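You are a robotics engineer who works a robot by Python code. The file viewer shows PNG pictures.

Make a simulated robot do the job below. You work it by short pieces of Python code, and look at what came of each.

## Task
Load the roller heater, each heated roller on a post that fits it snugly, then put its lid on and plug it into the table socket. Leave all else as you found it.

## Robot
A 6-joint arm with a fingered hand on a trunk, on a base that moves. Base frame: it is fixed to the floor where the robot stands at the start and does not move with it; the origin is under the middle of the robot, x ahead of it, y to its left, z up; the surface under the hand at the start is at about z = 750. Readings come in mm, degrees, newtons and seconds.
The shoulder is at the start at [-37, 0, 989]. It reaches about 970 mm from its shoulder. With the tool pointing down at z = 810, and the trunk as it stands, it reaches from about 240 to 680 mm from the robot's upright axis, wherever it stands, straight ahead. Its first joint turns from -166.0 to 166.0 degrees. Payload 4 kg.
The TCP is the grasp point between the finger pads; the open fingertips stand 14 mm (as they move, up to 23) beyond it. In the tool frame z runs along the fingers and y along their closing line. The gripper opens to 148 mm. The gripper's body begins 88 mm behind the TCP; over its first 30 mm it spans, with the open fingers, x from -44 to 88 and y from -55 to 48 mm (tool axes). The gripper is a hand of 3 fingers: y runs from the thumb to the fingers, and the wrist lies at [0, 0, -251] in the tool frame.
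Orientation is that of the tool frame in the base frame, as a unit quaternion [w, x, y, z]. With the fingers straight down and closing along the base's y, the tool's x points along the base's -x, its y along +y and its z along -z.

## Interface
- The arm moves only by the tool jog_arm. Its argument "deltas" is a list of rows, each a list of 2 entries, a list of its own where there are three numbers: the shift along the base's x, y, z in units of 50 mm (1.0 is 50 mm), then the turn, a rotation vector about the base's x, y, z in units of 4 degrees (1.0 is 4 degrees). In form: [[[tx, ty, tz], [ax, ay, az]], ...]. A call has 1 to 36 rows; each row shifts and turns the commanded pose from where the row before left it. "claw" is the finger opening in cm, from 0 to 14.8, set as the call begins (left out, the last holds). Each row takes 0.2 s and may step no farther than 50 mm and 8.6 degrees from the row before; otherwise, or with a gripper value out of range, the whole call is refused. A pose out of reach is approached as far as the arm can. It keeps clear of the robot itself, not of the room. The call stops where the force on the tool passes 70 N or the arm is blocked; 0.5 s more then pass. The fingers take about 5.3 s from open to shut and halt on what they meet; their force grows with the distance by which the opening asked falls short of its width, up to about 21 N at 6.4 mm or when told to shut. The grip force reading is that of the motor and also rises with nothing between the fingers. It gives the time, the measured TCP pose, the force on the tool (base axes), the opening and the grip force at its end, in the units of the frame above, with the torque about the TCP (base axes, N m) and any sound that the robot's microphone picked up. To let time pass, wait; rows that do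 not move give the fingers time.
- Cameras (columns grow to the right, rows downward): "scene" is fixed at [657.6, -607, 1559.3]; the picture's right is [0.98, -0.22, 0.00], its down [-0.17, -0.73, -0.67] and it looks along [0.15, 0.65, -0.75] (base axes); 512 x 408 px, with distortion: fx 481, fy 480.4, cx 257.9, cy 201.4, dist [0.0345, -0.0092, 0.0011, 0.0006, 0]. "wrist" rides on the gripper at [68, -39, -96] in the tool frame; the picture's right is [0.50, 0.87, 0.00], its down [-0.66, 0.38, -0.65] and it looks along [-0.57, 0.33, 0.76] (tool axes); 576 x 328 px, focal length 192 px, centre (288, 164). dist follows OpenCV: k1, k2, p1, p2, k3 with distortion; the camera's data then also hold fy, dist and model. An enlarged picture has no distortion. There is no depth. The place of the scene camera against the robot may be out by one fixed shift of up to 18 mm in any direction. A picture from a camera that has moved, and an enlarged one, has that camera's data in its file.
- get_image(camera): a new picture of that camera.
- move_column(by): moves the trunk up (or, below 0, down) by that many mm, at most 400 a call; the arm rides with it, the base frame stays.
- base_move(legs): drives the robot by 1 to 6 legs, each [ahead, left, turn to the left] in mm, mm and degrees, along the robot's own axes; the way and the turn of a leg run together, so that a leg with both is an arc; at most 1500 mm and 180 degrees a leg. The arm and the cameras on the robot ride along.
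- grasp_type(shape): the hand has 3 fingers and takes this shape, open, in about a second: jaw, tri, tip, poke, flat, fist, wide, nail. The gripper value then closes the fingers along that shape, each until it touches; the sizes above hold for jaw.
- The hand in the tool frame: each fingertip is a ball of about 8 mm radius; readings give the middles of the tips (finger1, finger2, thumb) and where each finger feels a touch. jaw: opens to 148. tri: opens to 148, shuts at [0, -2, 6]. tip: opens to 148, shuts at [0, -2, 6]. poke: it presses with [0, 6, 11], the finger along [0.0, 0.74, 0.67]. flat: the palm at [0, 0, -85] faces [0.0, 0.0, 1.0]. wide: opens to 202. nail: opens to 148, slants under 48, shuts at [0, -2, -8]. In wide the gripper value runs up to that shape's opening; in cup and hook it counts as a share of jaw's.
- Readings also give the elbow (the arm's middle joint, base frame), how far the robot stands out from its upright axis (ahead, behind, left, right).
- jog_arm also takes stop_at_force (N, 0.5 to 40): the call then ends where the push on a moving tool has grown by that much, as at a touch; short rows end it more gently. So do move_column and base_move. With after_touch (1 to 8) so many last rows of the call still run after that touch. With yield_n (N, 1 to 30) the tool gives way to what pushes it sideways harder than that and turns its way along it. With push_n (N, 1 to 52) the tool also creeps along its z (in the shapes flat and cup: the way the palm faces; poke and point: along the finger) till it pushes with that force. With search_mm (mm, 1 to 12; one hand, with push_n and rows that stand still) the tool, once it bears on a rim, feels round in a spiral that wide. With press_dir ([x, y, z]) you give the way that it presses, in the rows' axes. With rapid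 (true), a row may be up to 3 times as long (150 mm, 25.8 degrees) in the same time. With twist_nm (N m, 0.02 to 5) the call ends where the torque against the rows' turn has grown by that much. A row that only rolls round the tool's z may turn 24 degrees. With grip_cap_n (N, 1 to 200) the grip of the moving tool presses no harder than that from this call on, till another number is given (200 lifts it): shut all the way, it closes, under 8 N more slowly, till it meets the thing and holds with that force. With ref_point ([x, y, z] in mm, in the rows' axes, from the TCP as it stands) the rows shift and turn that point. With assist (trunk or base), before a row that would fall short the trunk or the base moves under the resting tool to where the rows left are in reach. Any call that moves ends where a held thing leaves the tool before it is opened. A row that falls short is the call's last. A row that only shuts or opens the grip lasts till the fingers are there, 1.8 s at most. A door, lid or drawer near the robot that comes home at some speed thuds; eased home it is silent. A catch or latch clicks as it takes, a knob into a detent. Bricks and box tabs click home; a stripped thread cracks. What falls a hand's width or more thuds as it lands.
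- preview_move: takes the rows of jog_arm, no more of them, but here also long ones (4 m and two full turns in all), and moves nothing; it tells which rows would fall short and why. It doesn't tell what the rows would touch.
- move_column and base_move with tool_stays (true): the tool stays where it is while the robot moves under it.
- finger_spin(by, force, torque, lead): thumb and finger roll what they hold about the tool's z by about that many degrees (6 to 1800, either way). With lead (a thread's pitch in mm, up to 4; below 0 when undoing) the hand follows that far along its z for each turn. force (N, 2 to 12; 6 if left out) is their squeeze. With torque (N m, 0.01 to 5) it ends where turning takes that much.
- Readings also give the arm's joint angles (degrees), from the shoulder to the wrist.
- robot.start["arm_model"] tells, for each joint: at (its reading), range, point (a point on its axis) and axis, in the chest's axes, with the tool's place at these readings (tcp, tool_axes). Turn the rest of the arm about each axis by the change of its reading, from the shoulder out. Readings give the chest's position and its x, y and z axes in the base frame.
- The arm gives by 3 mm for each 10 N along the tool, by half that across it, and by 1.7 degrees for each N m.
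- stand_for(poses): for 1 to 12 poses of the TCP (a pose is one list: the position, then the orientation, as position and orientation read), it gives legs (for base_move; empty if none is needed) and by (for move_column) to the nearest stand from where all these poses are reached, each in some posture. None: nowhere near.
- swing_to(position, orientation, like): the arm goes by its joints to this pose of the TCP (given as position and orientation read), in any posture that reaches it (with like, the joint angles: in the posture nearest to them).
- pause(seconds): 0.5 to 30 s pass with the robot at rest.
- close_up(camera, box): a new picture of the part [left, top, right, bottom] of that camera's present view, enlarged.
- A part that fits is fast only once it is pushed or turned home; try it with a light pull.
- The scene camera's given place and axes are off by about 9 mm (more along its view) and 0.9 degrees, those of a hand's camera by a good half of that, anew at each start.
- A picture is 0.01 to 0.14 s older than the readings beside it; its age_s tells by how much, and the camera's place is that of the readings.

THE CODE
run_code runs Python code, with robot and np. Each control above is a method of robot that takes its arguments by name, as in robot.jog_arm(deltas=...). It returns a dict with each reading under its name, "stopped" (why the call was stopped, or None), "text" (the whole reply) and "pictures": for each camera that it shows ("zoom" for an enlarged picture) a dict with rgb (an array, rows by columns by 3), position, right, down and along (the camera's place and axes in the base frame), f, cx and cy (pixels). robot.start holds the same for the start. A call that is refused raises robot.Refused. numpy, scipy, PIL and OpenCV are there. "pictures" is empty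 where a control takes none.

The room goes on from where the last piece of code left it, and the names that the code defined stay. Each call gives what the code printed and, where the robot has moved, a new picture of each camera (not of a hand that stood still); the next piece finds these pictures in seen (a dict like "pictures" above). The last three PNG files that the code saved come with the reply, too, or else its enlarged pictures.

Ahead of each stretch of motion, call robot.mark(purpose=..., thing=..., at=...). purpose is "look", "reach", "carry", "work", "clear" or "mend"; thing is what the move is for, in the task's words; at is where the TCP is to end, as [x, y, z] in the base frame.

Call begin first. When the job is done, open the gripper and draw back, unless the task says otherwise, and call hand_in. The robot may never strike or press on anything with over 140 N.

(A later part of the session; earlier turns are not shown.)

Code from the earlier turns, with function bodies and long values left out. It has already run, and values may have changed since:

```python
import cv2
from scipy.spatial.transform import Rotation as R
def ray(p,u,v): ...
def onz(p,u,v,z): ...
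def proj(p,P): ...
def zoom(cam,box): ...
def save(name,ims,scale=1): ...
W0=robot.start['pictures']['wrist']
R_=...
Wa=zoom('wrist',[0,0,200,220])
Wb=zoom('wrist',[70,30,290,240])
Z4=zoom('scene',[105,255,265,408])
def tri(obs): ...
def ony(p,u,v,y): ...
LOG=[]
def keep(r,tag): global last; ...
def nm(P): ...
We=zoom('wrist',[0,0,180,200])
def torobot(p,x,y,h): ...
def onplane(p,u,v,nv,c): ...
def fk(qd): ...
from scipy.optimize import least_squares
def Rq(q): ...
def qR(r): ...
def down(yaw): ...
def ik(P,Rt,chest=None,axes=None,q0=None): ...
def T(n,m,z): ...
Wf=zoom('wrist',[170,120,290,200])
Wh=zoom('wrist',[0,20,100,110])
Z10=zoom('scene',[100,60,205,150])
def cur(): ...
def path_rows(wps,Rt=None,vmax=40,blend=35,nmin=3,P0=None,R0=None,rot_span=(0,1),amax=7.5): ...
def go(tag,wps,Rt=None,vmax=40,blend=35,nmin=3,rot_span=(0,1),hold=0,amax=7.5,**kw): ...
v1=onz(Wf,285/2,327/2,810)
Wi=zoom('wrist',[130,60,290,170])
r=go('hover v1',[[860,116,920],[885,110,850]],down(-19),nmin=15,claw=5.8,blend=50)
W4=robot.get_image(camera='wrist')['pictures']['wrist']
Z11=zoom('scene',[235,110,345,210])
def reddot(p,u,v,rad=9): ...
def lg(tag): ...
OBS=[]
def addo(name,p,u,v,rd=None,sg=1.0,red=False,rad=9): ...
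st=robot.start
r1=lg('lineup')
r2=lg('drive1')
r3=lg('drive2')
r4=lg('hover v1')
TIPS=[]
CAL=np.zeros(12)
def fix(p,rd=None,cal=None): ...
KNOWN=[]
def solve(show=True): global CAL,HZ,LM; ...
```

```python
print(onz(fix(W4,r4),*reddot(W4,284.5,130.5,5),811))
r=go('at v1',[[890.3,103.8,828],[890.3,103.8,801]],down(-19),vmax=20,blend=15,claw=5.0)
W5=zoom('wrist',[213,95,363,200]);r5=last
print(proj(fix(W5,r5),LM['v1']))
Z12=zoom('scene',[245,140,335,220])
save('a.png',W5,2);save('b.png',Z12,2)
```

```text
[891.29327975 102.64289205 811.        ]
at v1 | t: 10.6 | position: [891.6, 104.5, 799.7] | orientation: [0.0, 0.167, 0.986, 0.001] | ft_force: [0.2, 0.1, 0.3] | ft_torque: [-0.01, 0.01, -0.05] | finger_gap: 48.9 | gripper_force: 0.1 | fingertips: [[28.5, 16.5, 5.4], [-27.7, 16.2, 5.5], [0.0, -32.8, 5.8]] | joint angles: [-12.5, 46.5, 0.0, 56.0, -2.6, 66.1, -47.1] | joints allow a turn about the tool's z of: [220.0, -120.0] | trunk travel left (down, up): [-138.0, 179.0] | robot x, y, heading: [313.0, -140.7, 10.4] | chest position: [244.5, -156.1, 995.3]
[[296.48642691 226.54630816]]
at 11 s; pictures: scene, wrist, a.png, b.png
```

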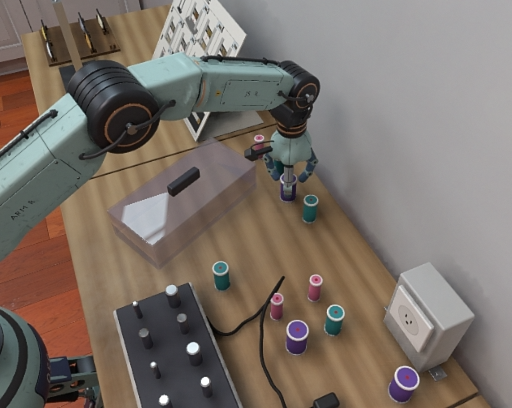

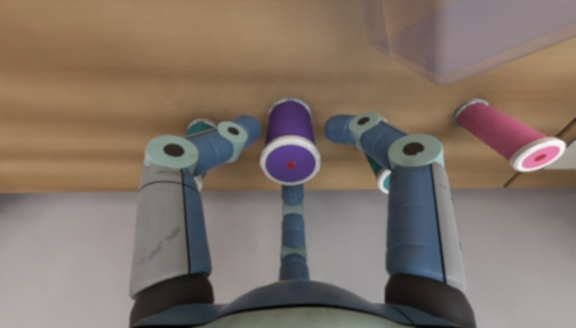

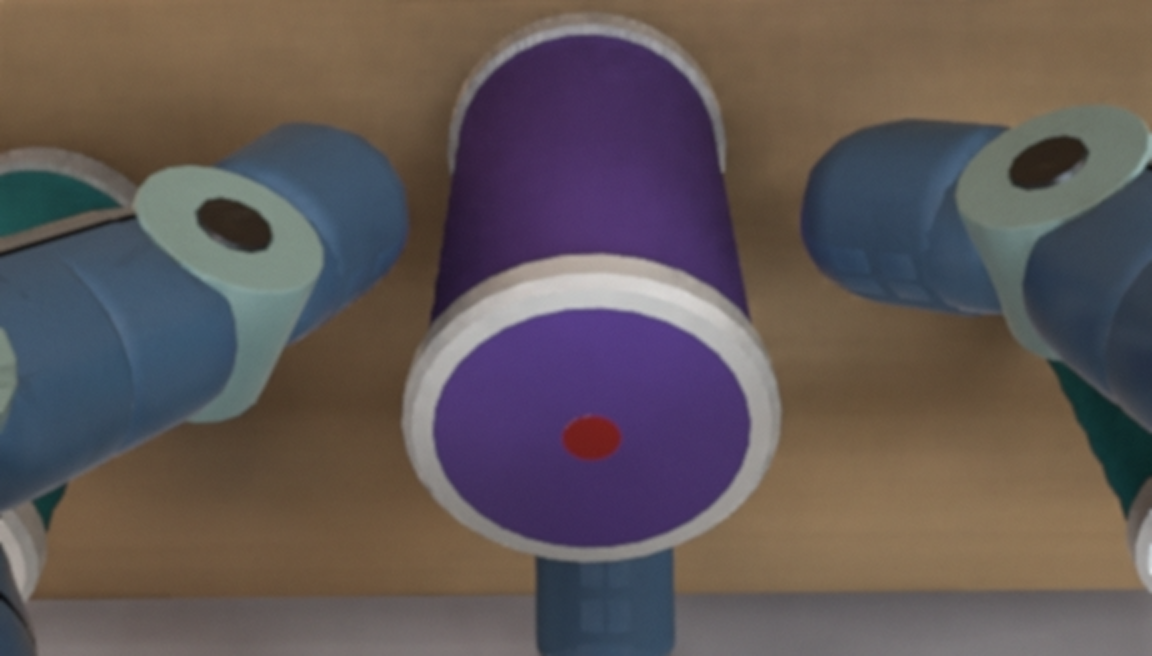

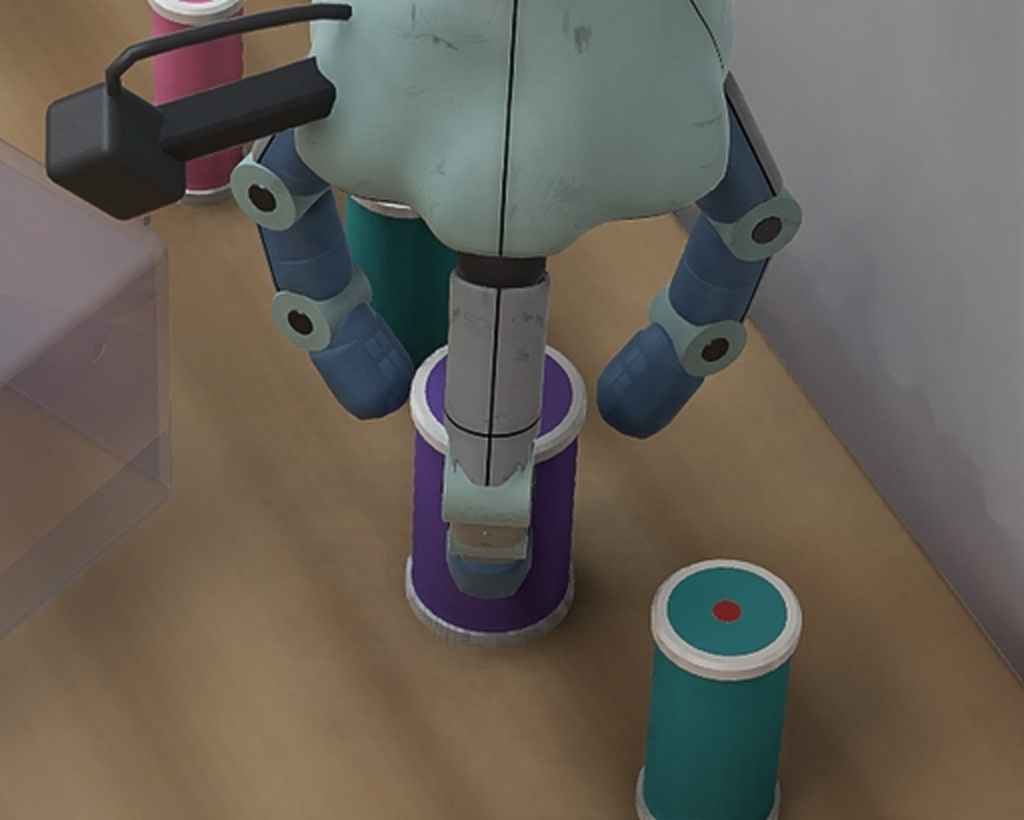

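```python
addo('v1',W5,296,219,r5,1,True,25)
W5f=seen['wrist']; addo('p1',W5f,541,157,r5,1,True,9)
for i,uv in enumerate([(377,384),(635,400),(488,560)]): TIPS.append((Z12,uv[0]/2,uv[1]/2,r5,i,False))
solve()
Z0=[[0,0,0],[0,0,0]]
d=LM['v1']-cur()[0]; d[2]=0; print(d)
r=keep(robot.jog_arm(deltas=[[(d/50).tolist(),[0,0,0]],Z0,Z0],claw=0,grip_cap_n=14),'grip v1')
W6=zoom('wrist',[213,95,363,200]);r6=last
Z13=zoom('scene',[245,140,335,220])
save('a.png',W6,2);save('b.png',Z13,2)
```

```text
cal [10.03 -6.36  4.7   0.55  0.69 -0.09 -0.85 -2.55 -5.96  0.11  0.25  0.52] sd [3.96 2.45 2.97 0.18 0.17 0.19 0.55 0.75 0.99 0.13 0.09 0.12 0.98 1.49] hz [811.  849.8]
{'B1': [611.4, -145.5, 849.8], 'B2': [622.4, -201.8, 849.8], 'B3': [633.5, -258.6, 849.8], 'B4': [644.6, -315.7, 849.8], 'F1': [548.8, -157.7, 849.8], 'F2': [560.0, -214.3, 849.8], 'F3': [570.9, -271.2, 849.8], 'F4': [582.0, -328.1, 849.8], 'p1': [857.8, 252.7, 811.0], 'p2': [869.8, -160.8, 811.0], 'p3': [790.5, -182.4, 811.0], 't1': [890.6, 181.2, 811.0], 't2': [919.4, 31.4, 811.0], 't3': [883.1, -232.0, 811.0], 't4': [703.3, -94.3, 811.0], 'v1': [890.4, 103.7, 811.0], 'v2': [809.3, -248.6, 811.0], 'v3': [953.9, -365.2, 811.0]}
[('t1', 'w0', 3.1), ('F1', 'w3', 1.3), ('B1', 'w3', 1.8), ('t1', 'w5', 0.9), ('v1', 'w6', 1.3), ('p1', 'w6', 1.0), ('v1', 'w9', 1.2), ('p1', 'w11', 0.8), ('tip', False, 0.9), ('tip', False, 1.4), ('tip', False, 1.0), ('tip', False, 1.0), ('tip', True, 1.7), ('tip', True, 1.2), ('tip', True, 1.0), ('tip', False, 0.8), ('tip', False, 1.1)]
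[-1.1768043  -0.81057649  0.        ]
grip v1 | t: 11.6 | position: [889.6, 104.8, 801.6] | orientation: [0.001, 0.166, 0.986, 0.001] | ft_force: [-0.8, -0.5, 0.3] | mean force: [-0.37, -0.18, 0.02] | ft_torque: [0.0, 0.01, -0.04] | finger_gap: 31.9 | gripper_force: 14.1 | fingertips: [[22.9, 13.2, 7.0], [-21.7, 12.7, 6.2], [-0.1, -21.9, 5.9]] | touch: [[15.9, 11.6, 5.9], [-16.2, 10.3, 6.3], [1.5, -15.6, 5.5]] | joint angles: [-12.5, 46.2, 0.0, 56.6, -2.7, 65.9, -47.1] | joints allow a turn about the tool's z of: [220.0, -120.0] | trunk travel left (down, up): [-138.0, 179.0] | robot x, y, heading: [313.0, -140.7, 10.4] | chest position: [244.6, -156.0, 995.3]
at 12 s; pictures: scene, wrist, a.png, b.png
```

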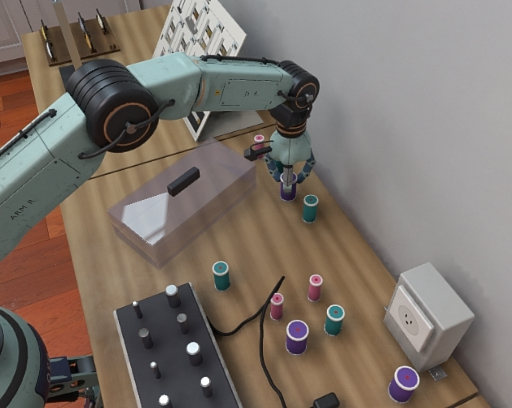

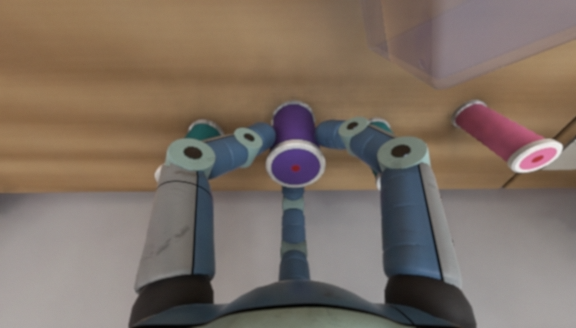

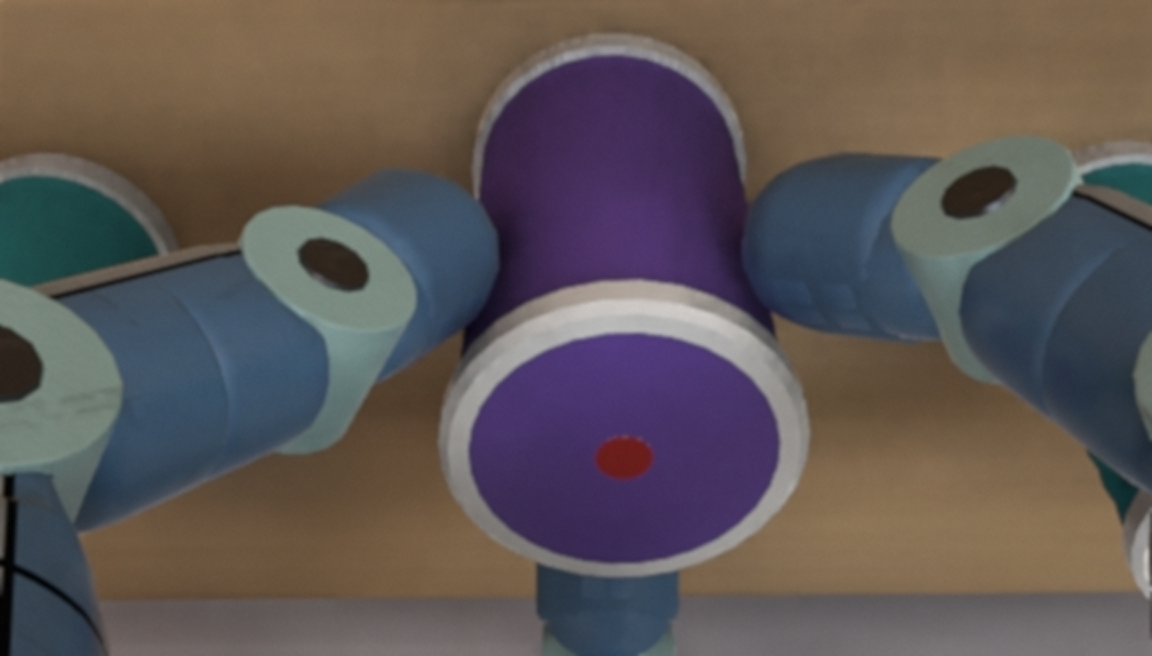

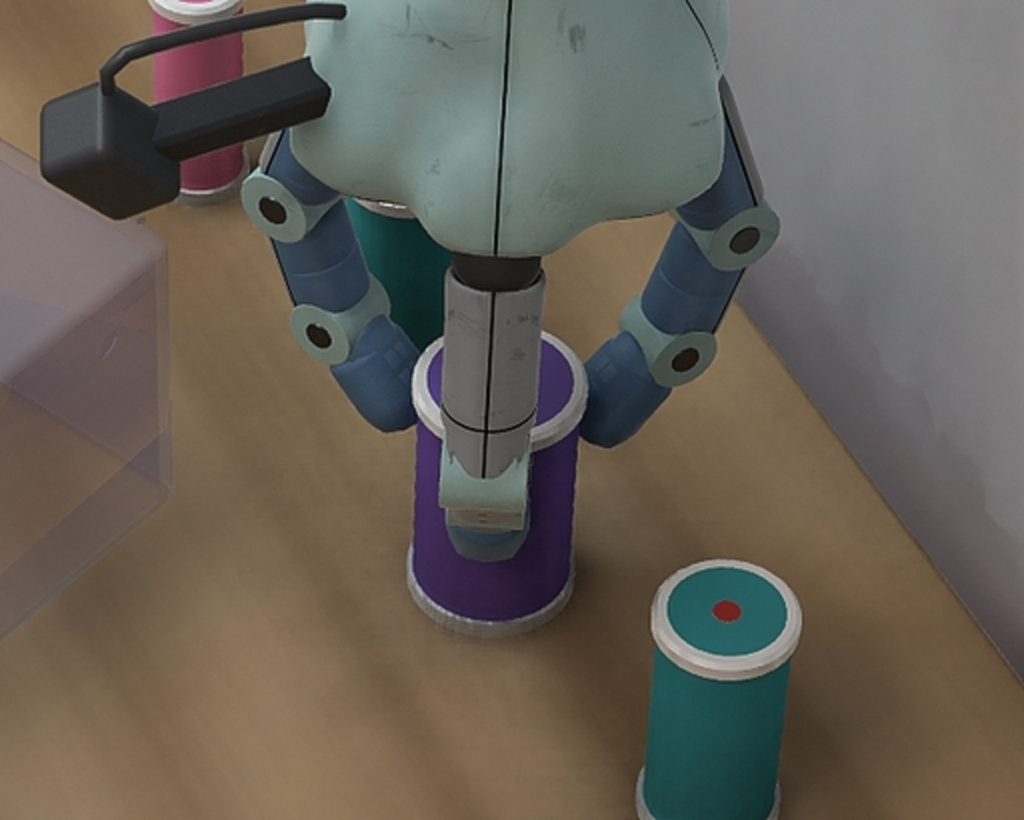

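```python
# dead reckoning of the commanded pose, with its offset averaged over the noisy readings
class DR: pass
dr=DR()
def dr_reset(rd,keepR=False):
    dr.P=np.zeros(3);dr.off=[np.array(rd['position'],float)]
    if not keepR: dr.R=R.identity();dr.offR=[Rq(rd['orientation'])]
def dr_add(rows,rd):
    for t,a in rows:
        dr.P=dr.P+50*np.array(t);dr.R=R.from_rotvec(np.radians(4*np.array(a,float)))*dr.R
    dr.off.append(np.array(rd['position'])-dr.P);dr.offR.append(dr.R.inv()*Rq(rd['orientation']))
def cur(): return dr.P+np.mean(dr.off[-6:],0),dr.R*R.concatenate(dr.offR[-6:]).mean()
dr_reset(r4); dr_add([[(np.array([890.3,103.8,801])-r4['position'])/50,[0,0,0]]],r5); dr_add([[d/50,[0,0,0]]],r6)
print(dr.off)
def jog(tag,rows,**kw):
    r=robot.jog_arm(deltas=rows,**kw)
    if r['stopped'] or 'push_n' in kw or 'yield_n' in kw: dr_reset(r)
    else:
        dr_add(rows,r); print('dr dev',(dr.off[-1]-np.mean(dr.off[-6:-1],0)).round(1))
    return keep(r,tag)
def keep(r,tag):
    global last
    LOG.append(dict(tag=tag,r=r)); last=r
    print(tag,'|',' | '.join(l for l in r['text'].split('\n') if not l.startswith(('elbow','chest','stands out','shape','trunk','robot x','joints allow'))))
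    return r
def go(tag,wps,Rt=None,vmax=40,blend=35,nmin=3,rot_span=(0,1),hold=0,amax=7.5,**kw):
    rows=path_rows(wps,Rt,vmax,blend,nmin,rot_span=rot_span,amax=amax)+[[[0,0,0],[0,0,0]]]*hold
    pv=robot.preview_move(deltas=rows)['text']
    if not pv.startswith('every row'):
        print('PREVIEW',pv); raise RuntimeError('short')
    return jog(tag,rows,**kw)
B1=LM['B1']
robot.mark(purpose='carry',thing='large purple heated roller',at=[611,-147,855])
p=cur()[0]
r=go('over B1',[[p[0]-5,p[1]-3,890],[750,-20,935],[B1[0]-1,B1[1]-2.5,918]],down(-19),blend=60,hold=1)
W7=zoom('wrist',[213,95,363,200]);r7=last
W7b=zoom('wrist',[100,0,400,190])
Z14=zoom('scene',[125,235,225,335])
save('a.png',W7,2);save('b.png',Z14,2);save('c.png',W7b,2)
```

```text
[array([885.1, 108. , 851.3]), array([886.4, 108.7, 850. ]), array([885.5768043 , 109.81057649, 851.9       ])]
dr dev [-2.  -0.   1.4]
over B1 | t: 15.0 | position: [608.4, -148.0, 919.4] | orientation: [-0.001, 0.166, 0.986, 0.0] | ft_force: [1.1, -0.2, 0.3] | ft_torque: [0.0, 0.0, 0.03] | finger_gap: 31.6 | gripper_force: 13.7 | fingertips: [[21.4, 12.2, 4.7], [-20.9, 11.7, 5.1], [-0.4, -20.9, 5.6]] | touch: [[15.7, 10.7, 5.1], [-17.4, 9.8, 4.3], [1.1, -15.0, 5.8]] | joint angles: [11.3, -10.1, 0.0, 128.7, 3.0, 50.2, -73.5]
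at 15 s; pictures: scene, wrist, a.png, b.png, c.png
```

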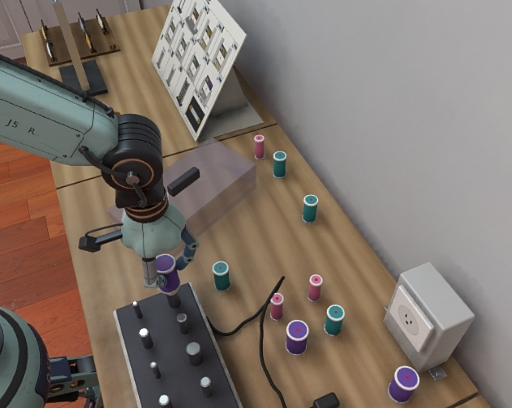

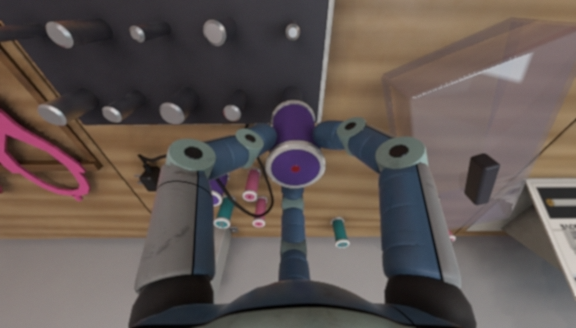

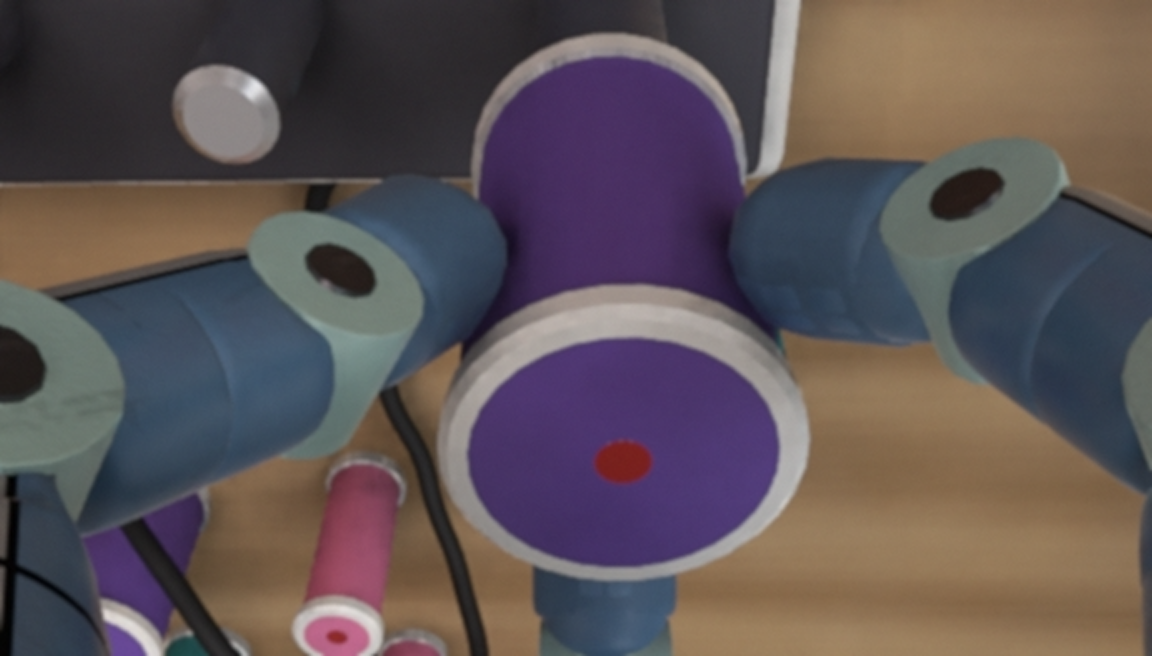

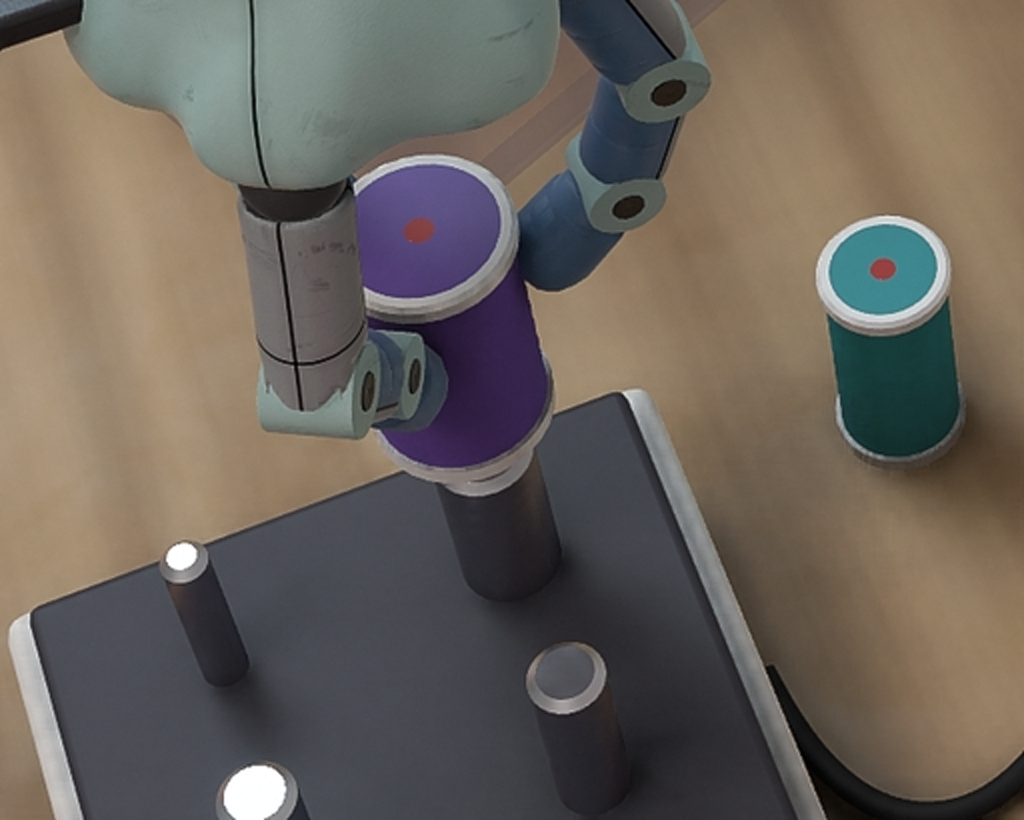

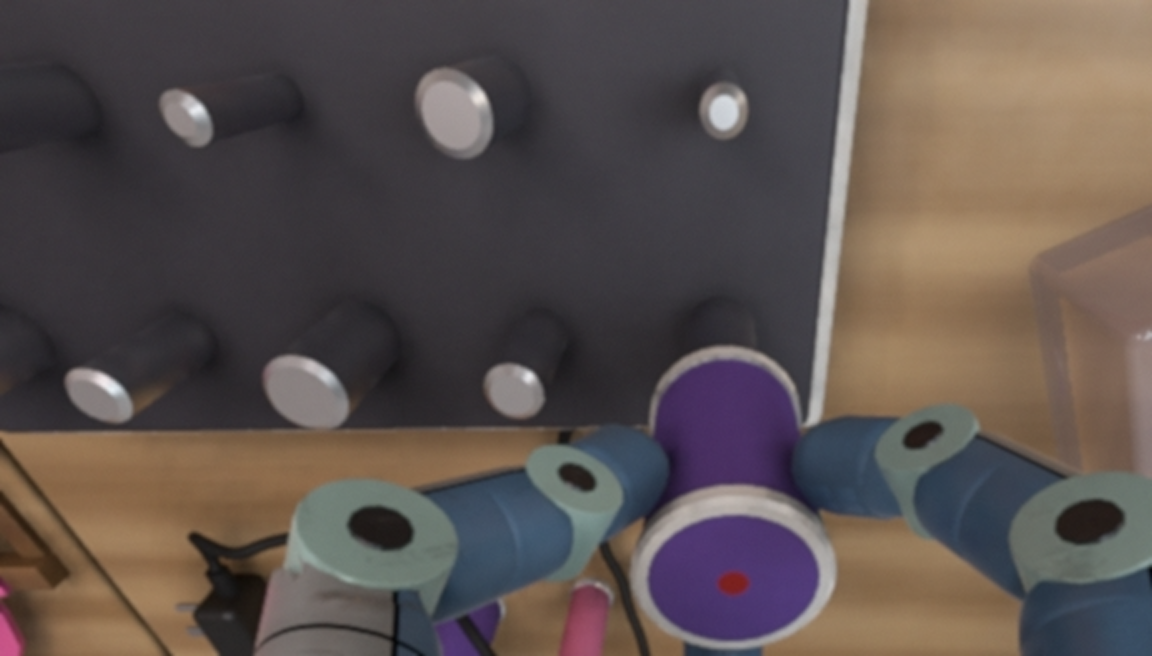

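```python
W7c=zoom('wrist',[0,0,200,135]);W7d=zoom('wrist',[140,0,340,135]);W7e=zoom('wrist',[185,155,365,260])
save('a.png',W7c,2);save('b.png',W7d,2);save('c.png',W7e,2)
```

```text
at 15 s; pictures: a.png, b.png, c.png
```

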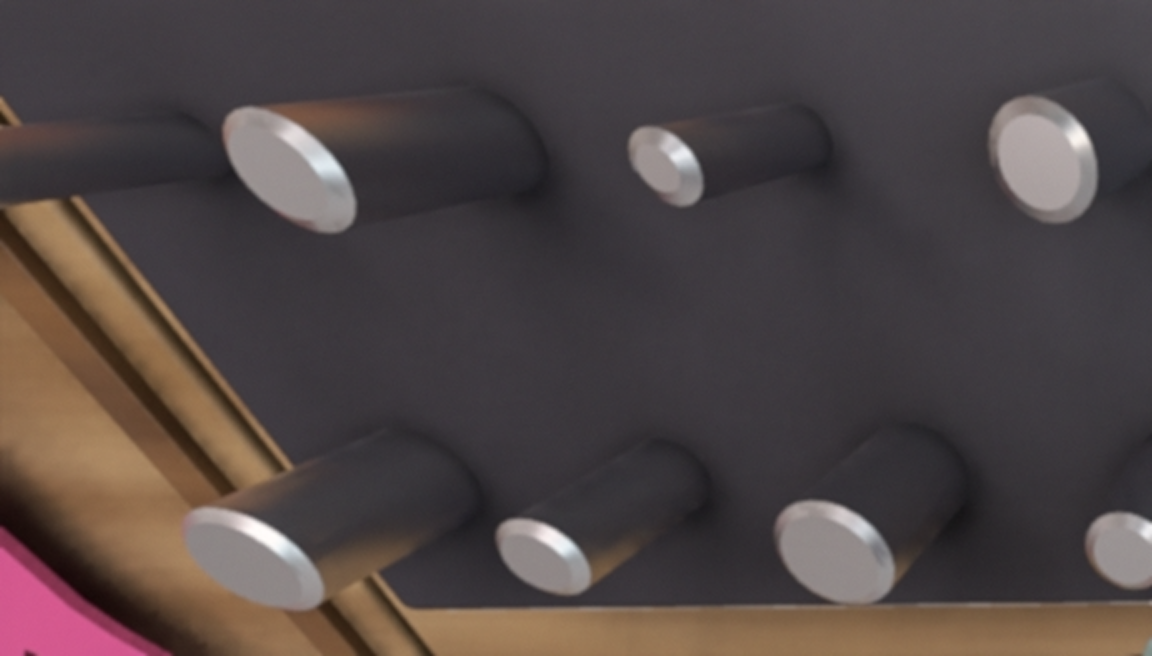

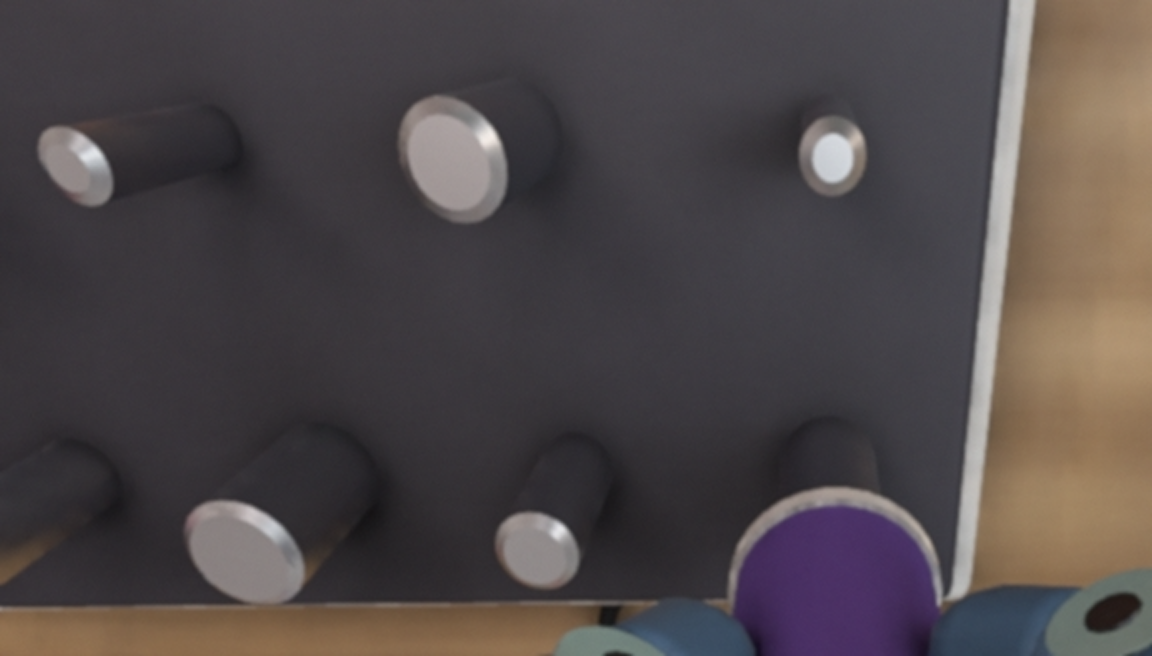

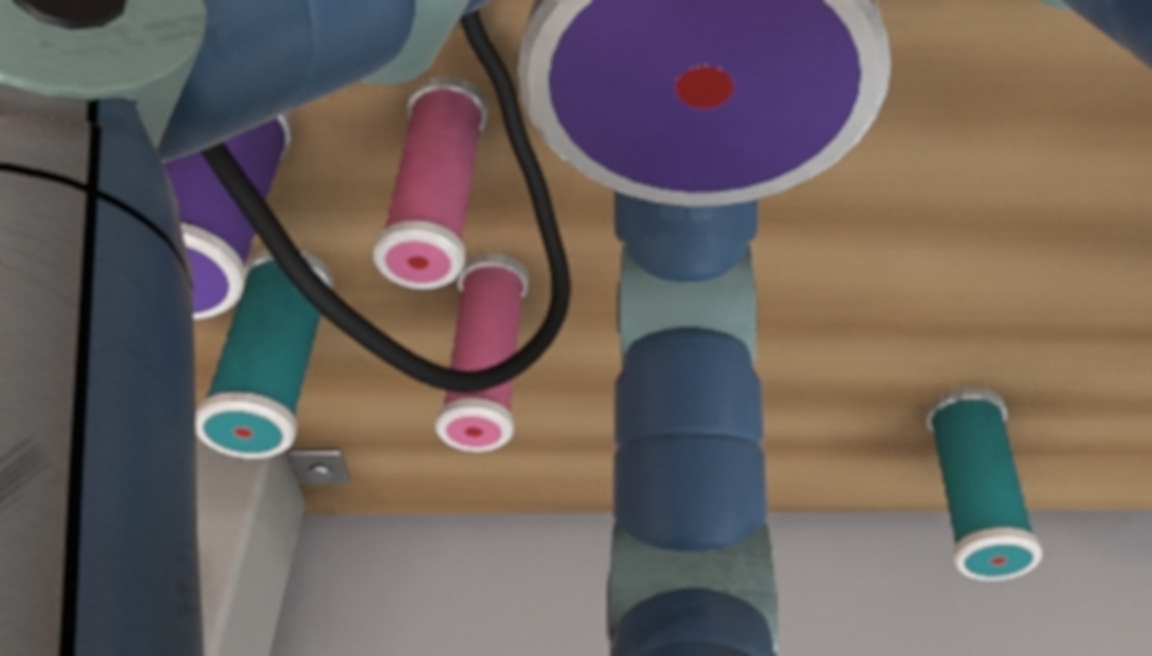

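```python
OBS[:]=[o for o in OBS if not(o[4] is r1 and o[0] in('F1','B1')) and not (o[4] is st and o[0]=='t1')]
for k,(z,u,v) in dict(F4=(W7c,281,170),F3=(W7c,660,167),F2=(W7d,449,161),F1=(W7d,832,158),B5=(W7c,249,562),B4=(W7c,540,560),B3=(W7d,243,558),B2=(W7d,536,555)).items(): addo(k,z,u/2,v/2,r7)
for k,(u,v) in dict(p3=(418,262),t3=(243,433),p2=(474,432),t2=(998,561)).items(): addo(k,W7e,u/2,v/2,r7,1,True,6)
addo('held7',W7,311.5,231,r7,1,True,25);addo('held7',Z14,209,115,None,1,True,14)
def solve(show=True):
    global CAL,LM,HZ,VIEW,GRID
    names=sorted({o[0] for o in OBS if not(len(o[0])==2 and o[0][0] in 'FB')})
    vs=sorted({o[4]['t'] for o in OBS if o[4] is not None}|{t[3]['t'] for t in TIPS})
    X0=[]
    for nme in names:
        oo=[(fix(o[1],o[4]),o[2],o[3]) for o in OBS if o[0]==nme]; X0.append(LM[nme] if nme in LM else tri(oo)[0])
    RAY=[ray(o[1],o[2],o[3]) for o in OBS]; TR=[ray(t[0],t[1],t[2]) for t in TIPS]
    def posts(g):
        a=np.radians(g[3]);e1=np.array([np.cos(a),np.sin(a),0]);e2=np.array([np.sin(a),-np.cos(a),0])
        return {c+str(i+1):g[:3]+e1*g[4]*(j-.5)+e2*g[5]*(i-2) for j,c in enumerate('FB') for i in range(5)}
    RM={rd['t']:Rq(rd['orientation']).as_matrix() for rd in [o[4] for o in OBS if o[4] is not None]+[t[3] for t in TIPS]}
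    def res(x,det=False):
        cal=x[:12];hz=x[12];L=dict(zip(names,x[19:19+3*len(names)].reshape(-1,3)));L.update(posts(x[13:19]));V=dict(zip(vs,x[19+3*len(names):].reshape(-1,6)));out=[];D=[]
        def fr(o,d,rd):
            if rd is None: dt=cal[:3];w=cal[3:6]
            else: M=RM[rd['t']];dt=M@cal[6:9]+V[rd['t']][:3];w=M@cal[9:12]+V[rd['t']][3:]
            w=np.radians(w);c=np.cross(w,d); return o+dt,d+c+.5*np.cross(w,c)
        for (nme,p,u,v,rd,sg),(o,d) in zip(OBS,RAY):
            o,d=fr(o,d,rd);e=np.cross(L[nme]-o,d);dist=np.linalg.norm(L[nme]-o)
            s=sg*(.25 if rd is None else .1+dist*.4/p['f']); out+=list(e/s);D.append((nme,'s' if rd is None else 'w%.0f'%rd['t'],round(float(np.linalg.norm(e)),1)))
        for (p,u,v,rd,i,w),(o,d) in zip(TIPS,TR):
            P=np.array(rd['position'])+V[rd['t']][:3]+RM[rd['t']]@np.array(rd['fingertips'][i] if isinstance(i,int) else i);o,d=fr(o,d,rd if w else None);e=np.cross(P-o,d);out+=list(e/1.2);D.append(('tip',w,round(float(np.linalg.norm(e)),1)))
        for nme in names:
            if len(nme)==2 and nme[0] in 'ptv': out.append((L[nme][2]-hz)/.1)
        for nme,P,sg in KNOWN: out+=list(np.nan_to_num((L[nme]-P)/sg))
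        for v in V.values(): out+=list(v/np.array([.7]*3+[.12]*3))
        out+=list(cal/np.array([8]*3+[.7]*3+[4]*3+[.4]*3))
        return (D,L,V) if det else np.array(out)
    s=least_squares(res,np.r_[CAL,810,602,-265,849,11,64,58,np.ravel(X0),np.zeros(6*len(vs))],loss='soft_l1',f_scale=2,max_nfev=12)
    D,LM,VIEW=res(s.x,True);CAL=s.x[:12];HZ=s.x[12];GRID=s.x[13:19]
    sd=np.sqrt(np.diag(np.linalg.inv(s.jac.T@s.jac)))
    if show:
        print('cal',CAL.round(2),'sd',sd[:19].round(2),'hz',HZ.round(1),'grid',GRID.round(2))
        print({k:v.round(1).tolist() for k,v in LM.items()});print([d for d in D if d[2]>.6]);print({k:v.round(2).tolist() for k,v in VIEW.items()})
import time;t0=time.time();solve();print(time.time()-t0)
def totool(p,rd):
    pf=fix(p,rd);Ri=Rq(rd['orientation']).inv();q_=dict(pf);q_['position']=Ri.apply(pf['position']-np.array(rd['position']))
    for k in('right','down','along'): q_[k]=Ri.apply(pf[k])
    return q_
for w,rd in((W5,r5),(W6,r6),(W7,r7)): t=totool(w,rd);print(t['position'],t['along'],t['f'],t['cx'],t['cy'])
```

```text
cal [ 8.44 -3.59  6.76  0.36  0.61 -0.14 -0.71 -2.02 -5.38  0.13  0.13  0.55] sd [2.76 1.73 2.36 0.11 0.15 0.13 0.58 0.79 0.93 0.09 0.11 0.12 1.06 0.86
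 0.99 1.08 0.13 0.22 0.19] hz 811.3 grid [ 601.91 -264.49  850.51   10.98   63.83   57.7 ]
{'held7': [610.8, -144.7, 929.3], 'p1': [857.9, 252.1, 811.3], 'p2': [869.8, -160.4, 811.3], 'p3': [790.4, -181.9, 811.3], 't1': [890.4, 180.4, 811.3], 't2': [919.4, 31.5, 811.3], 't3': [883.1, -231.5, 811.3], 't4': [703.2, -93.8, 811.3], 'v1': [890.4, 103.9, 811.3], 'v2': [809.2, -248.1, 811.3], 'v3': [954.1, -364.7, 811.3], 'F1': [548.6, -157.3, 850.5], 'F2': [559.6, -213.9, 850.5], 'F3': [570.6, -270.6, 850.5], 'F4': [581.6, -327.2, 850.5], 'F5': [592.6, -383.8, 850.5], 'B1': [611.3, -145.1, 850.5], 'B2': [622.2, -201.8, 850.5], 'B3': [633.2, -258.4, 850.5], 'B4': [644.2, -315.0, 850.5], 'B5': [655.2, -371.7, 850.5]}
[('tip', False, 1.1), ('tip', False, 1.0), ('tip', False, 0.7), ('tip', False, 0.9), ('tip', True, 1.9), ('tip', True, 1.2), ('tip', False, 0.9), ('tip', False, 1.5)]
{0.0: [-0.04, 0.0, -0.12, 0.03, 0.03, -0.01], 2.6: [0.01, 0.07, -0.1, 0.03, 0.03, 0.02], 4.6: [-0.3, -0.18, 0.21, -0.01, -0.05, -0.05], 5.9: [0.2, -0.6, -0.04, -0.1, -0.03, -0.08], 9.1: [-0.31, 0.35, -0.41, 0.01, 0.08, 0.0], 10.6: [0.37, -0.02, 0.51, 0.06, -0.06, 0.0], 15.0: [0.01, 0.38, -0.08, -0.03, -0.01, 0.06]}
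3.7776994705200195
[  69.18098463  -41.12534923 -101.33051653] [-0.56849316  0.31951939  0.75816786] 598.9 288.0 215.5
[  67.60951221  -41.51013384 -100.28001122] [-0.5676924   0.31986467  0.7585962 ] 598.9 288.0 215.5
[  67.55280132  -40.77503186 -100.22923238] [-0.56785481  0.32043488  0.75828764] 598.9 288.0 215.5
at 15 s; pictures: none, as the robot has not moved
```

```python
cs=[];Rs=[]
for rd in [st]+[l['r'] for l in LOG]:
    w=rd['pictures'].get('wrist')
    if w is None: continue
    Ri=Rq(rd['orientation']).inv(); cs.append(Ri.apply(w['position']-np.array(rd['position']))); Rs.append(Ri*R.from_matrix(np.c_[w['right'],w['down'],w['along']]))
print(np.round(cs,1)); CT=np.mean(cs,0); CR=R.concatenate(Rs).mean(); print(CT)
def camtcp(w):
    Rt=R.from_matrix(np.c_[w['right'],w['down'],w['along']])*CR.inv(); return np.array(w['position'])-Rt.apply(CT),Rt
for w,rd in ((W4,r4),(W5,r5),(W6,r6),(W7,r7),(W7e,r7)):
    P,Rt=camtcp(w);print(P.round(2),np.degrees((Rt*down(-19).inv()).as_rotvec()).round(2),rd['position'],camtcp(rd['pictures']['wrist'])[0].round(2))
print(cur()[0],dr.off,dr.P)
```

```text
[[ 67.  -39.5 -95.2]]
[ 67.02106588 -39.53412107 -95.2       ]
Traceback (most recent call last):
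  File "code19", line 11, in <module>
    P,Rt=camtcp(w);print(P.round(2),np.degrees((Rt*down(-19).inv()).as_rotvec()).round(2),rd['position'],camtcp(rd['pictures']['wrist'])[0].round(2))
                                                                                                                ~~~~~~~~~~~~~~^^^^^^^^^
KeyError: 'wrist'
at 15 s; pictures: none, as the robot has not moved
```

```python
cs=[];Rs=[]
PAIRS=[(W0,st),(We,r1),(Wf,r2),(Wi,r3),(W4,r4),(W5,r5),(W6,r6),(W7,r7)]
for w,rd in PAIRS:
    Ri=Rq(rd['orientation']).inv(); cs.append(Ri.apply(w['position']-np.array(rd['position']))); Rs.append(Ri*R.from_matrix(np.c_[w['right'],w['down'],w['along']]))
print(np.round(cs,1)); CT=np.mean(cs,0); CR=R.concatenate(Rs).mean(); print(CT,CR.as_matrix().T)
for w,rd in PAIRS+[(W7e,r7),(W7c,r7),(seen['wrist'],r7)]:
    P,Rt=camtcp(w);print(P.round(2),np.degrees((Rt*down(-19).inv()).as_rotvec()).round(2),rd['position'])
print(cur()[0],dr.off,dr.P)
g=robot.get_image(camera='wrist');print(g['text'])
```

```text
[[ 67.  -39.5 -95.2]
 [ 67.6 -38.9 -96.7]
 [ 68.5 -38.1 -95.2]
 [ 67.6 -40.  -96.2]
 [ 68.  -38.7 -96.1]
 [ 69.9 -39.1 -96. ]
 [ 68.3 -39.5 -94.9]
 [ 68.3 -38.8 -94.9]]
[ 68.14318394 -39.07761878 -95.64138116] [[ 5.00299275e-01  8.65852548e-01 -8.41863833e-06]
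 [-6.55416171e-01  3.78700431e-01 -6.53464327e-01]
 [-5.65800564e-01  3.26933246e-01  7.56957313e-01]]
[ 446.95  222.57 1009.19] [-0.05 -0.04 18.97] [445.8, 223.0, 1009.6]
[ 439.88   83.28 1010.09] [-0.03  0.04 29.22] [439.5, 83.2, 1009.2]
[ 640.11  144.44 1008.02] [-0.06  0.   29.49] [640.7, 143.6, 1008.5]
[ 707.76  156.12 1009.14] [ 1.200e-01 -1.000e-02  2.948e+01] [707.1, 156.7, 1008.5]
[885.26 108.19 851.64] [-0.22 -0.03  0.15] [885.1, 108.0, 851.3]
[890.08 104.96 800.11] [ 0.06 -0.1  -0.23] [891.6, 104.5, 799.7]
[889.36 104.47 800.91] [ 0.15 -0.16 -0.18] [889.6, 104.8, 801.6]
[ 608.49 -147.61  918.7 ] [ 0.08  0.06 -0.15] [608.4, -148.0, 919.4]
[ 608.49 -147.61  918.7 ] [ 0.08  0.06 -0.15] [608.4, -148.0, 919.4]
[ 608.49 -147.61  918.7 ] [ 0.08  0.06 -0.15] [608.4, -148.0, 919.4]
[ 608.49 -147.61  918.7 ] [ 0.08  0.06 -0.15] [608.4, -148.0, 919.4]
[ 609.91979369 -147.97574964  918.35      ] [array([885.1, 108. , 851.3]), array([886.4, 108.7, 850. ]), array([885.5768043 , 109.81057649, 851.9       ]), array([883.66587651, 108.80452502, 852.46666667])] [-275.26587651 -256.80452502   66.93333333]
taken
at 15 s; pictures: none, as the robot has not moved
```

```python
CT=np.array([68.1,-39.2,-95.8])
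def totool(p):
    q_=dict(p);M=(R.from_rotvec(np.radians(CAL[9:12]))*CR).as_matrix();q_['position']=CT+CAL[6:9];q_['right'],q_['down'],q_['along']=M.T;return q_
HUE=dict(v=(125,150,70),t=(80,98,90),p=(158,176,70))
def contours(p,c,u,v):
    hsv=cv2.cvtColor(cv2.GaussianBlur(p['rgb'],(0,0),.7),cv2.COLOR_RGB2HSV);h0,h1,s0=HUE[c]
    m=((hsv[...,0]>=h0)&(hsv[...,0]<=h1)&(hsv[...,1]>s0)).astype(np.uint8)
    m=cv2.morphologyEx(m,cv2.MORPH_OPEN,np.ones((3,3),np.uint8))
    cs=[c_[:,0].astype(float)+.5 for c_ in cv2.findContours(m,cv2.RETR_EXTERNAL,cv2.CHAIN_APPROX_NONE)[0] if len(c_)>60]
    disc=[c_ for c_ in cs if cv2.pointPolygonTest(c_.astype(np.float32),(u,v),False)>0][0]
    top=disc[:,1].min()
    body=[c_ for c_ in cs if cv2.pointPolygonTest(c_.astype(np.float32),(u-2,top-60),False)>0][0]
    return disc,body
def rays(p,uv):
    x=(uv[:,0]-p['cx'])/p['f'];y=(uv[:,1]-p['cy'])/p['f']
    d=x[:,None]*p['right']+y[:,None]*p['down']+p['along'];return np.array(p['position']),d/np.linalg.norm(d,axis=1)[:,None]
def circ_res(o,d,C,ax,rad):
    s=((C-o)@ax)/(d@ax);return np.linalg.norm(o+s[:,None]*d-C,axis=1)-rad
def findred(p,u=305,v=225,rad=45):
    im=cv2.GaussianBlur(p['rgb'],(0,0),2).astype(float);s=im[v-rad:v+rad,u-rad:u+rad];sc=(s[...,0]-s[...,2])/(s.sum(-1)+30)
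    j,i=np.unravel_index(sc.argmax(),sc.shape);a=reddot(p,u-rad+i,v-rad+j,28);return reddot(p,*a,25)
DIM={}
def fitroller(p,c,calib=None,arc=None):
    u,v=findred(p);disc,body=contours(p,c,u,v);t=totool(p)
    arc=dict(v=45,t=36,p=26)[c]
    body=body[body[:,1]<body[:,1].min()+arc]
    o,dd=rays(t,disc);_,db=rays(t,body);_,d0=rays(t,np.array([[u,v]]))
    if calib is not None: # upright on the table: top height and axis known
        ztop,ax=calib
        C=o+d0[0]*(ztop-o[2])/d0[0,2]
        rd_=circ_res(o,dd,C,ax,0)
        s=least_squares(lambda x:circ_res(o,db,C+ax*x[0]+x[2]*t['right'],ax,x[1]),[57,15,0],loss='soft_l1',f_scale=.2)
        print('disc',rd_.mean().round(2),rd_.std().round(2),'len,rad,side',s.x.round(2),s.fun.std().round(2));DIM[c]=(rd_.mean(),s.x[0],s.x[1]);return
    r1_,Lb,Rb=DIM[c]
    def f(x):
        ax=np.r_[x[3:5],1];ax/=np.linalg.norm(ax)
        return np.r_[circ_res(o,dd,x[:3],ax,r1_),circ_res(o,db,x[:3]+Lb*ax,ax,Rb),5*np.cross(x[:3]-o,d0[0])]
    s=least_squares(f,[0,0,-10,0,0],loss='soft_l1',f_scale=.2);ax=np.r_[s.x[3:5],1];ax/=np.linalg.norm(ax)
    top=s.x[:3];bot=top+61*ax
    print('top',top.round(2),'bottom',bot.round(2),'tilt',np.degrees(ax[:2]).round(1),'rms',s.fun.std().round(2))
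    return top,bot,ax
fitroller(W5,'v',calib=(800.5-811.3,np.array([0,0,1.])))
for w in (W5,W6,W7): res_=fitroller(w,'v')
P,Rt=camtcp(W7);P=P+VIEW[15.0][:3]
print('top',P+Rt.apply(res_[0]),LM['held7'],'bottom',P+Rt.apply(res_[1]),LM['B1'])
```

```text
disc 15.48 0.1 len,rad,side [58.19 17.2  -0.15] 0.07
top [ -0.19  -1.3  -10.73] bottom [-0.28 -1.43 50.27] tilt [-0.1 -0.1] rms 0.08
top [ -1.37   3.2  -10.08] bottom [-1.34  2.77 50.92] tilt [ 0.  -0.4] rms 0.08
top [ -1.44   3.12 -10.76] bottom [-1.12  2.56 50.24] tilt [ 0.3 -0.5] rms 0.08
top [ 610.89560099 -144.63152994  929.21694125] [ 610.76633395 -144.66579446  929.32707542] bottom [ 610.34472553 -144.96934421  868.22036415] [ 611.25003888 -145.13064963  850.51151237]
at 15 s; pictures: none, as the robot has not moved
```

```python
def lower(tag,dxy,dz,F=4,rv=(0,0,0),step=5):
    n=int(np.ceil(dz/step));rows=[]
    for i in range(n):
        k=.5 if i<2 else 0
        rows.append([[dxy[0]*k/50,dxy[1]*k/50,-dz/n/50],[float(a*k/4) for a in rv]])
    r=jog(tag,rows,stop_at_force=F);print('stopped:',r['stopped']);return r
r=lower('seat v1',(0.9,-0.15),65)
W8=zoom('wrist',[213,95,363,200]);fitroller(W8,'v')
Z15=zoom('scene',[125,235,225,335]);save('a.png',Z15,2)
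```

```text
seat v1 | t: 17.8 | position: [610.1, -147.8, 869.4] | orientation: [-0.002, 0.165, 0.986, -0.001] | ft_force: [-2.5, 0.3, -0.8] | ft_torque: [0.03, 0.05, 0.02] | finger_gap: 31.8 | gripper_force: 13.8 | fingertips: [[20.5, 11.2, 5.7], [-21.1, 13.0, 5.6], [0.1, -21.6, 4.6]] | touch: [[16.4, 11.0, 5.9], [-15.7, 10.9, 4.7], [-0.3, -16.1, 6.7]] | joint angles: [11.1, -4.5, 0.0, 132.0, 3.4, 41.4, -73.9] | stopped in row 11: the force on the tool changed by as much as was asked; the commanded pose now lies on the row's line, as far along as the tool got
stopped: stopped in row 11: the force on the tool changed by as much as was asked; the commanded pose now lies on the row's line, as far along as the tool got
top [ -1.06   3.57 -10.68] bottom [-0.5   2.59 50.3 ] tilt [ 0.5 -0.9] rms 0.08
at 18 s; pictures: scene, wrist, a.png
```

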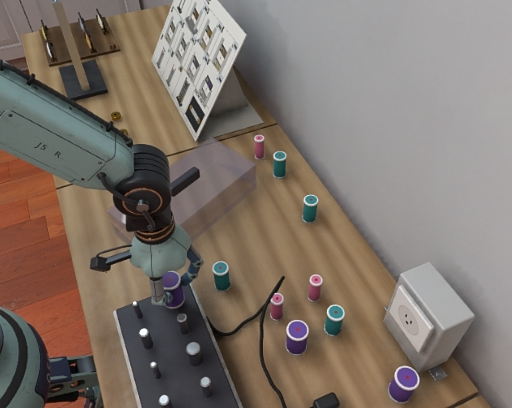

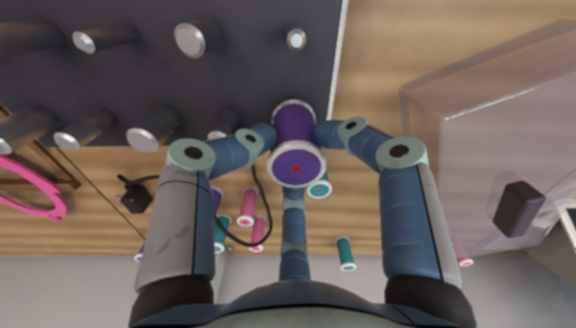

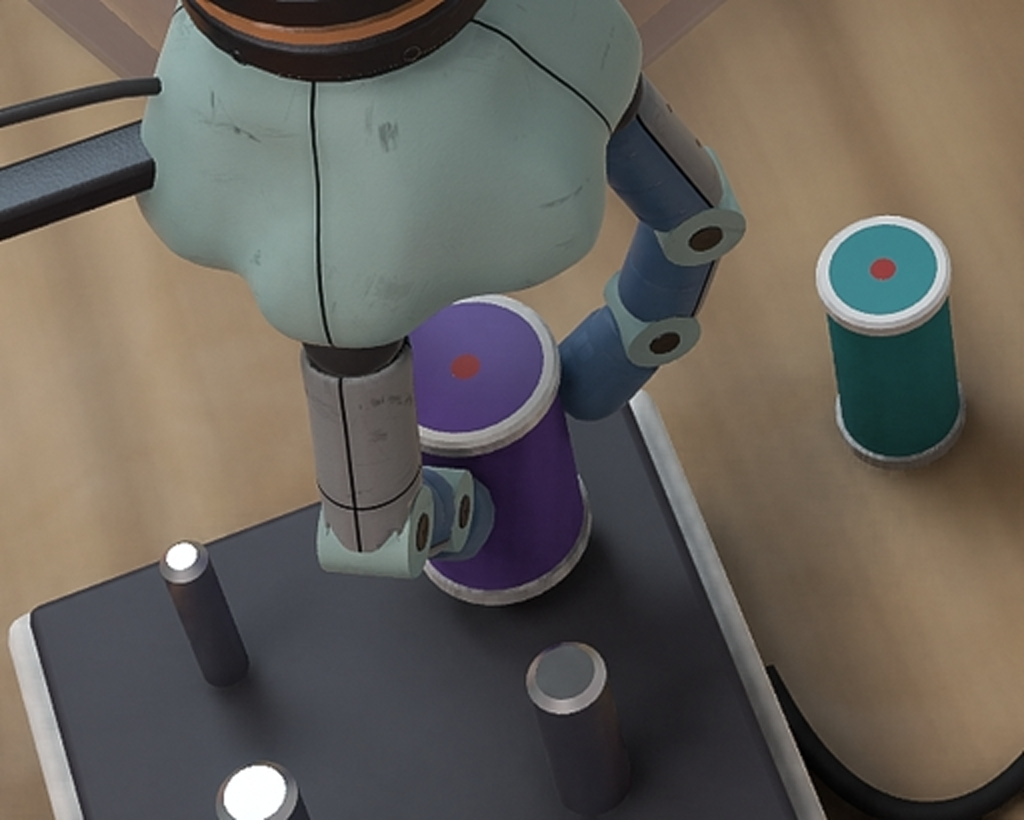

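```python
print(camtcp(W8)[0])
r=lower('seat v1b',(-1.0,0.2),17,F=8,step=4.5)
W8=zoom('wrist',[213,95,363,200]);fitroller(W8,'v');print(camtcp(W8)[0])
Z15=zoom('scene',[125,235,225,335]);save('a.png',Z15,2)
```

```text
[ 610.318898   -146.83291912  869.82858481]
dr dev [-0.3 -1.1  2.9]
seat v1b | t: 19.1 | position: [608.8, -148.7, 855.3] | orientation: [-0.001, 0.165, 0.986, 0.0] | ft_force: [-3.4, -1.0, 5.9] | ft_torque: [0.02, 0.02, 0.01] | finger_gap: 32.7 | gripper_force: 14.3 | fingertips: [[20.6, 11.8, 5.4], [-21.0, 11.6, 5.1], [0.1, -21.6, 4.6]] | touch: [[17.2, 10.4, 5.4], [-16.5, 10.5, 4.2], [0.1, -16.1, 4.7]] | joint angles: [11.0, -2.8, 0.0, 133.0, 3.5, 38.7, -74.0]
stopped: None
top [ -0.73   3.02 -11.48] bottom [-0.91  3.09 49.52] tilt [-0.2  0.1] rms 0.08
[ 611.62547735 -145.97114416  856.10372738]
at 19 s; pictures: scene, wrist, a.png
```

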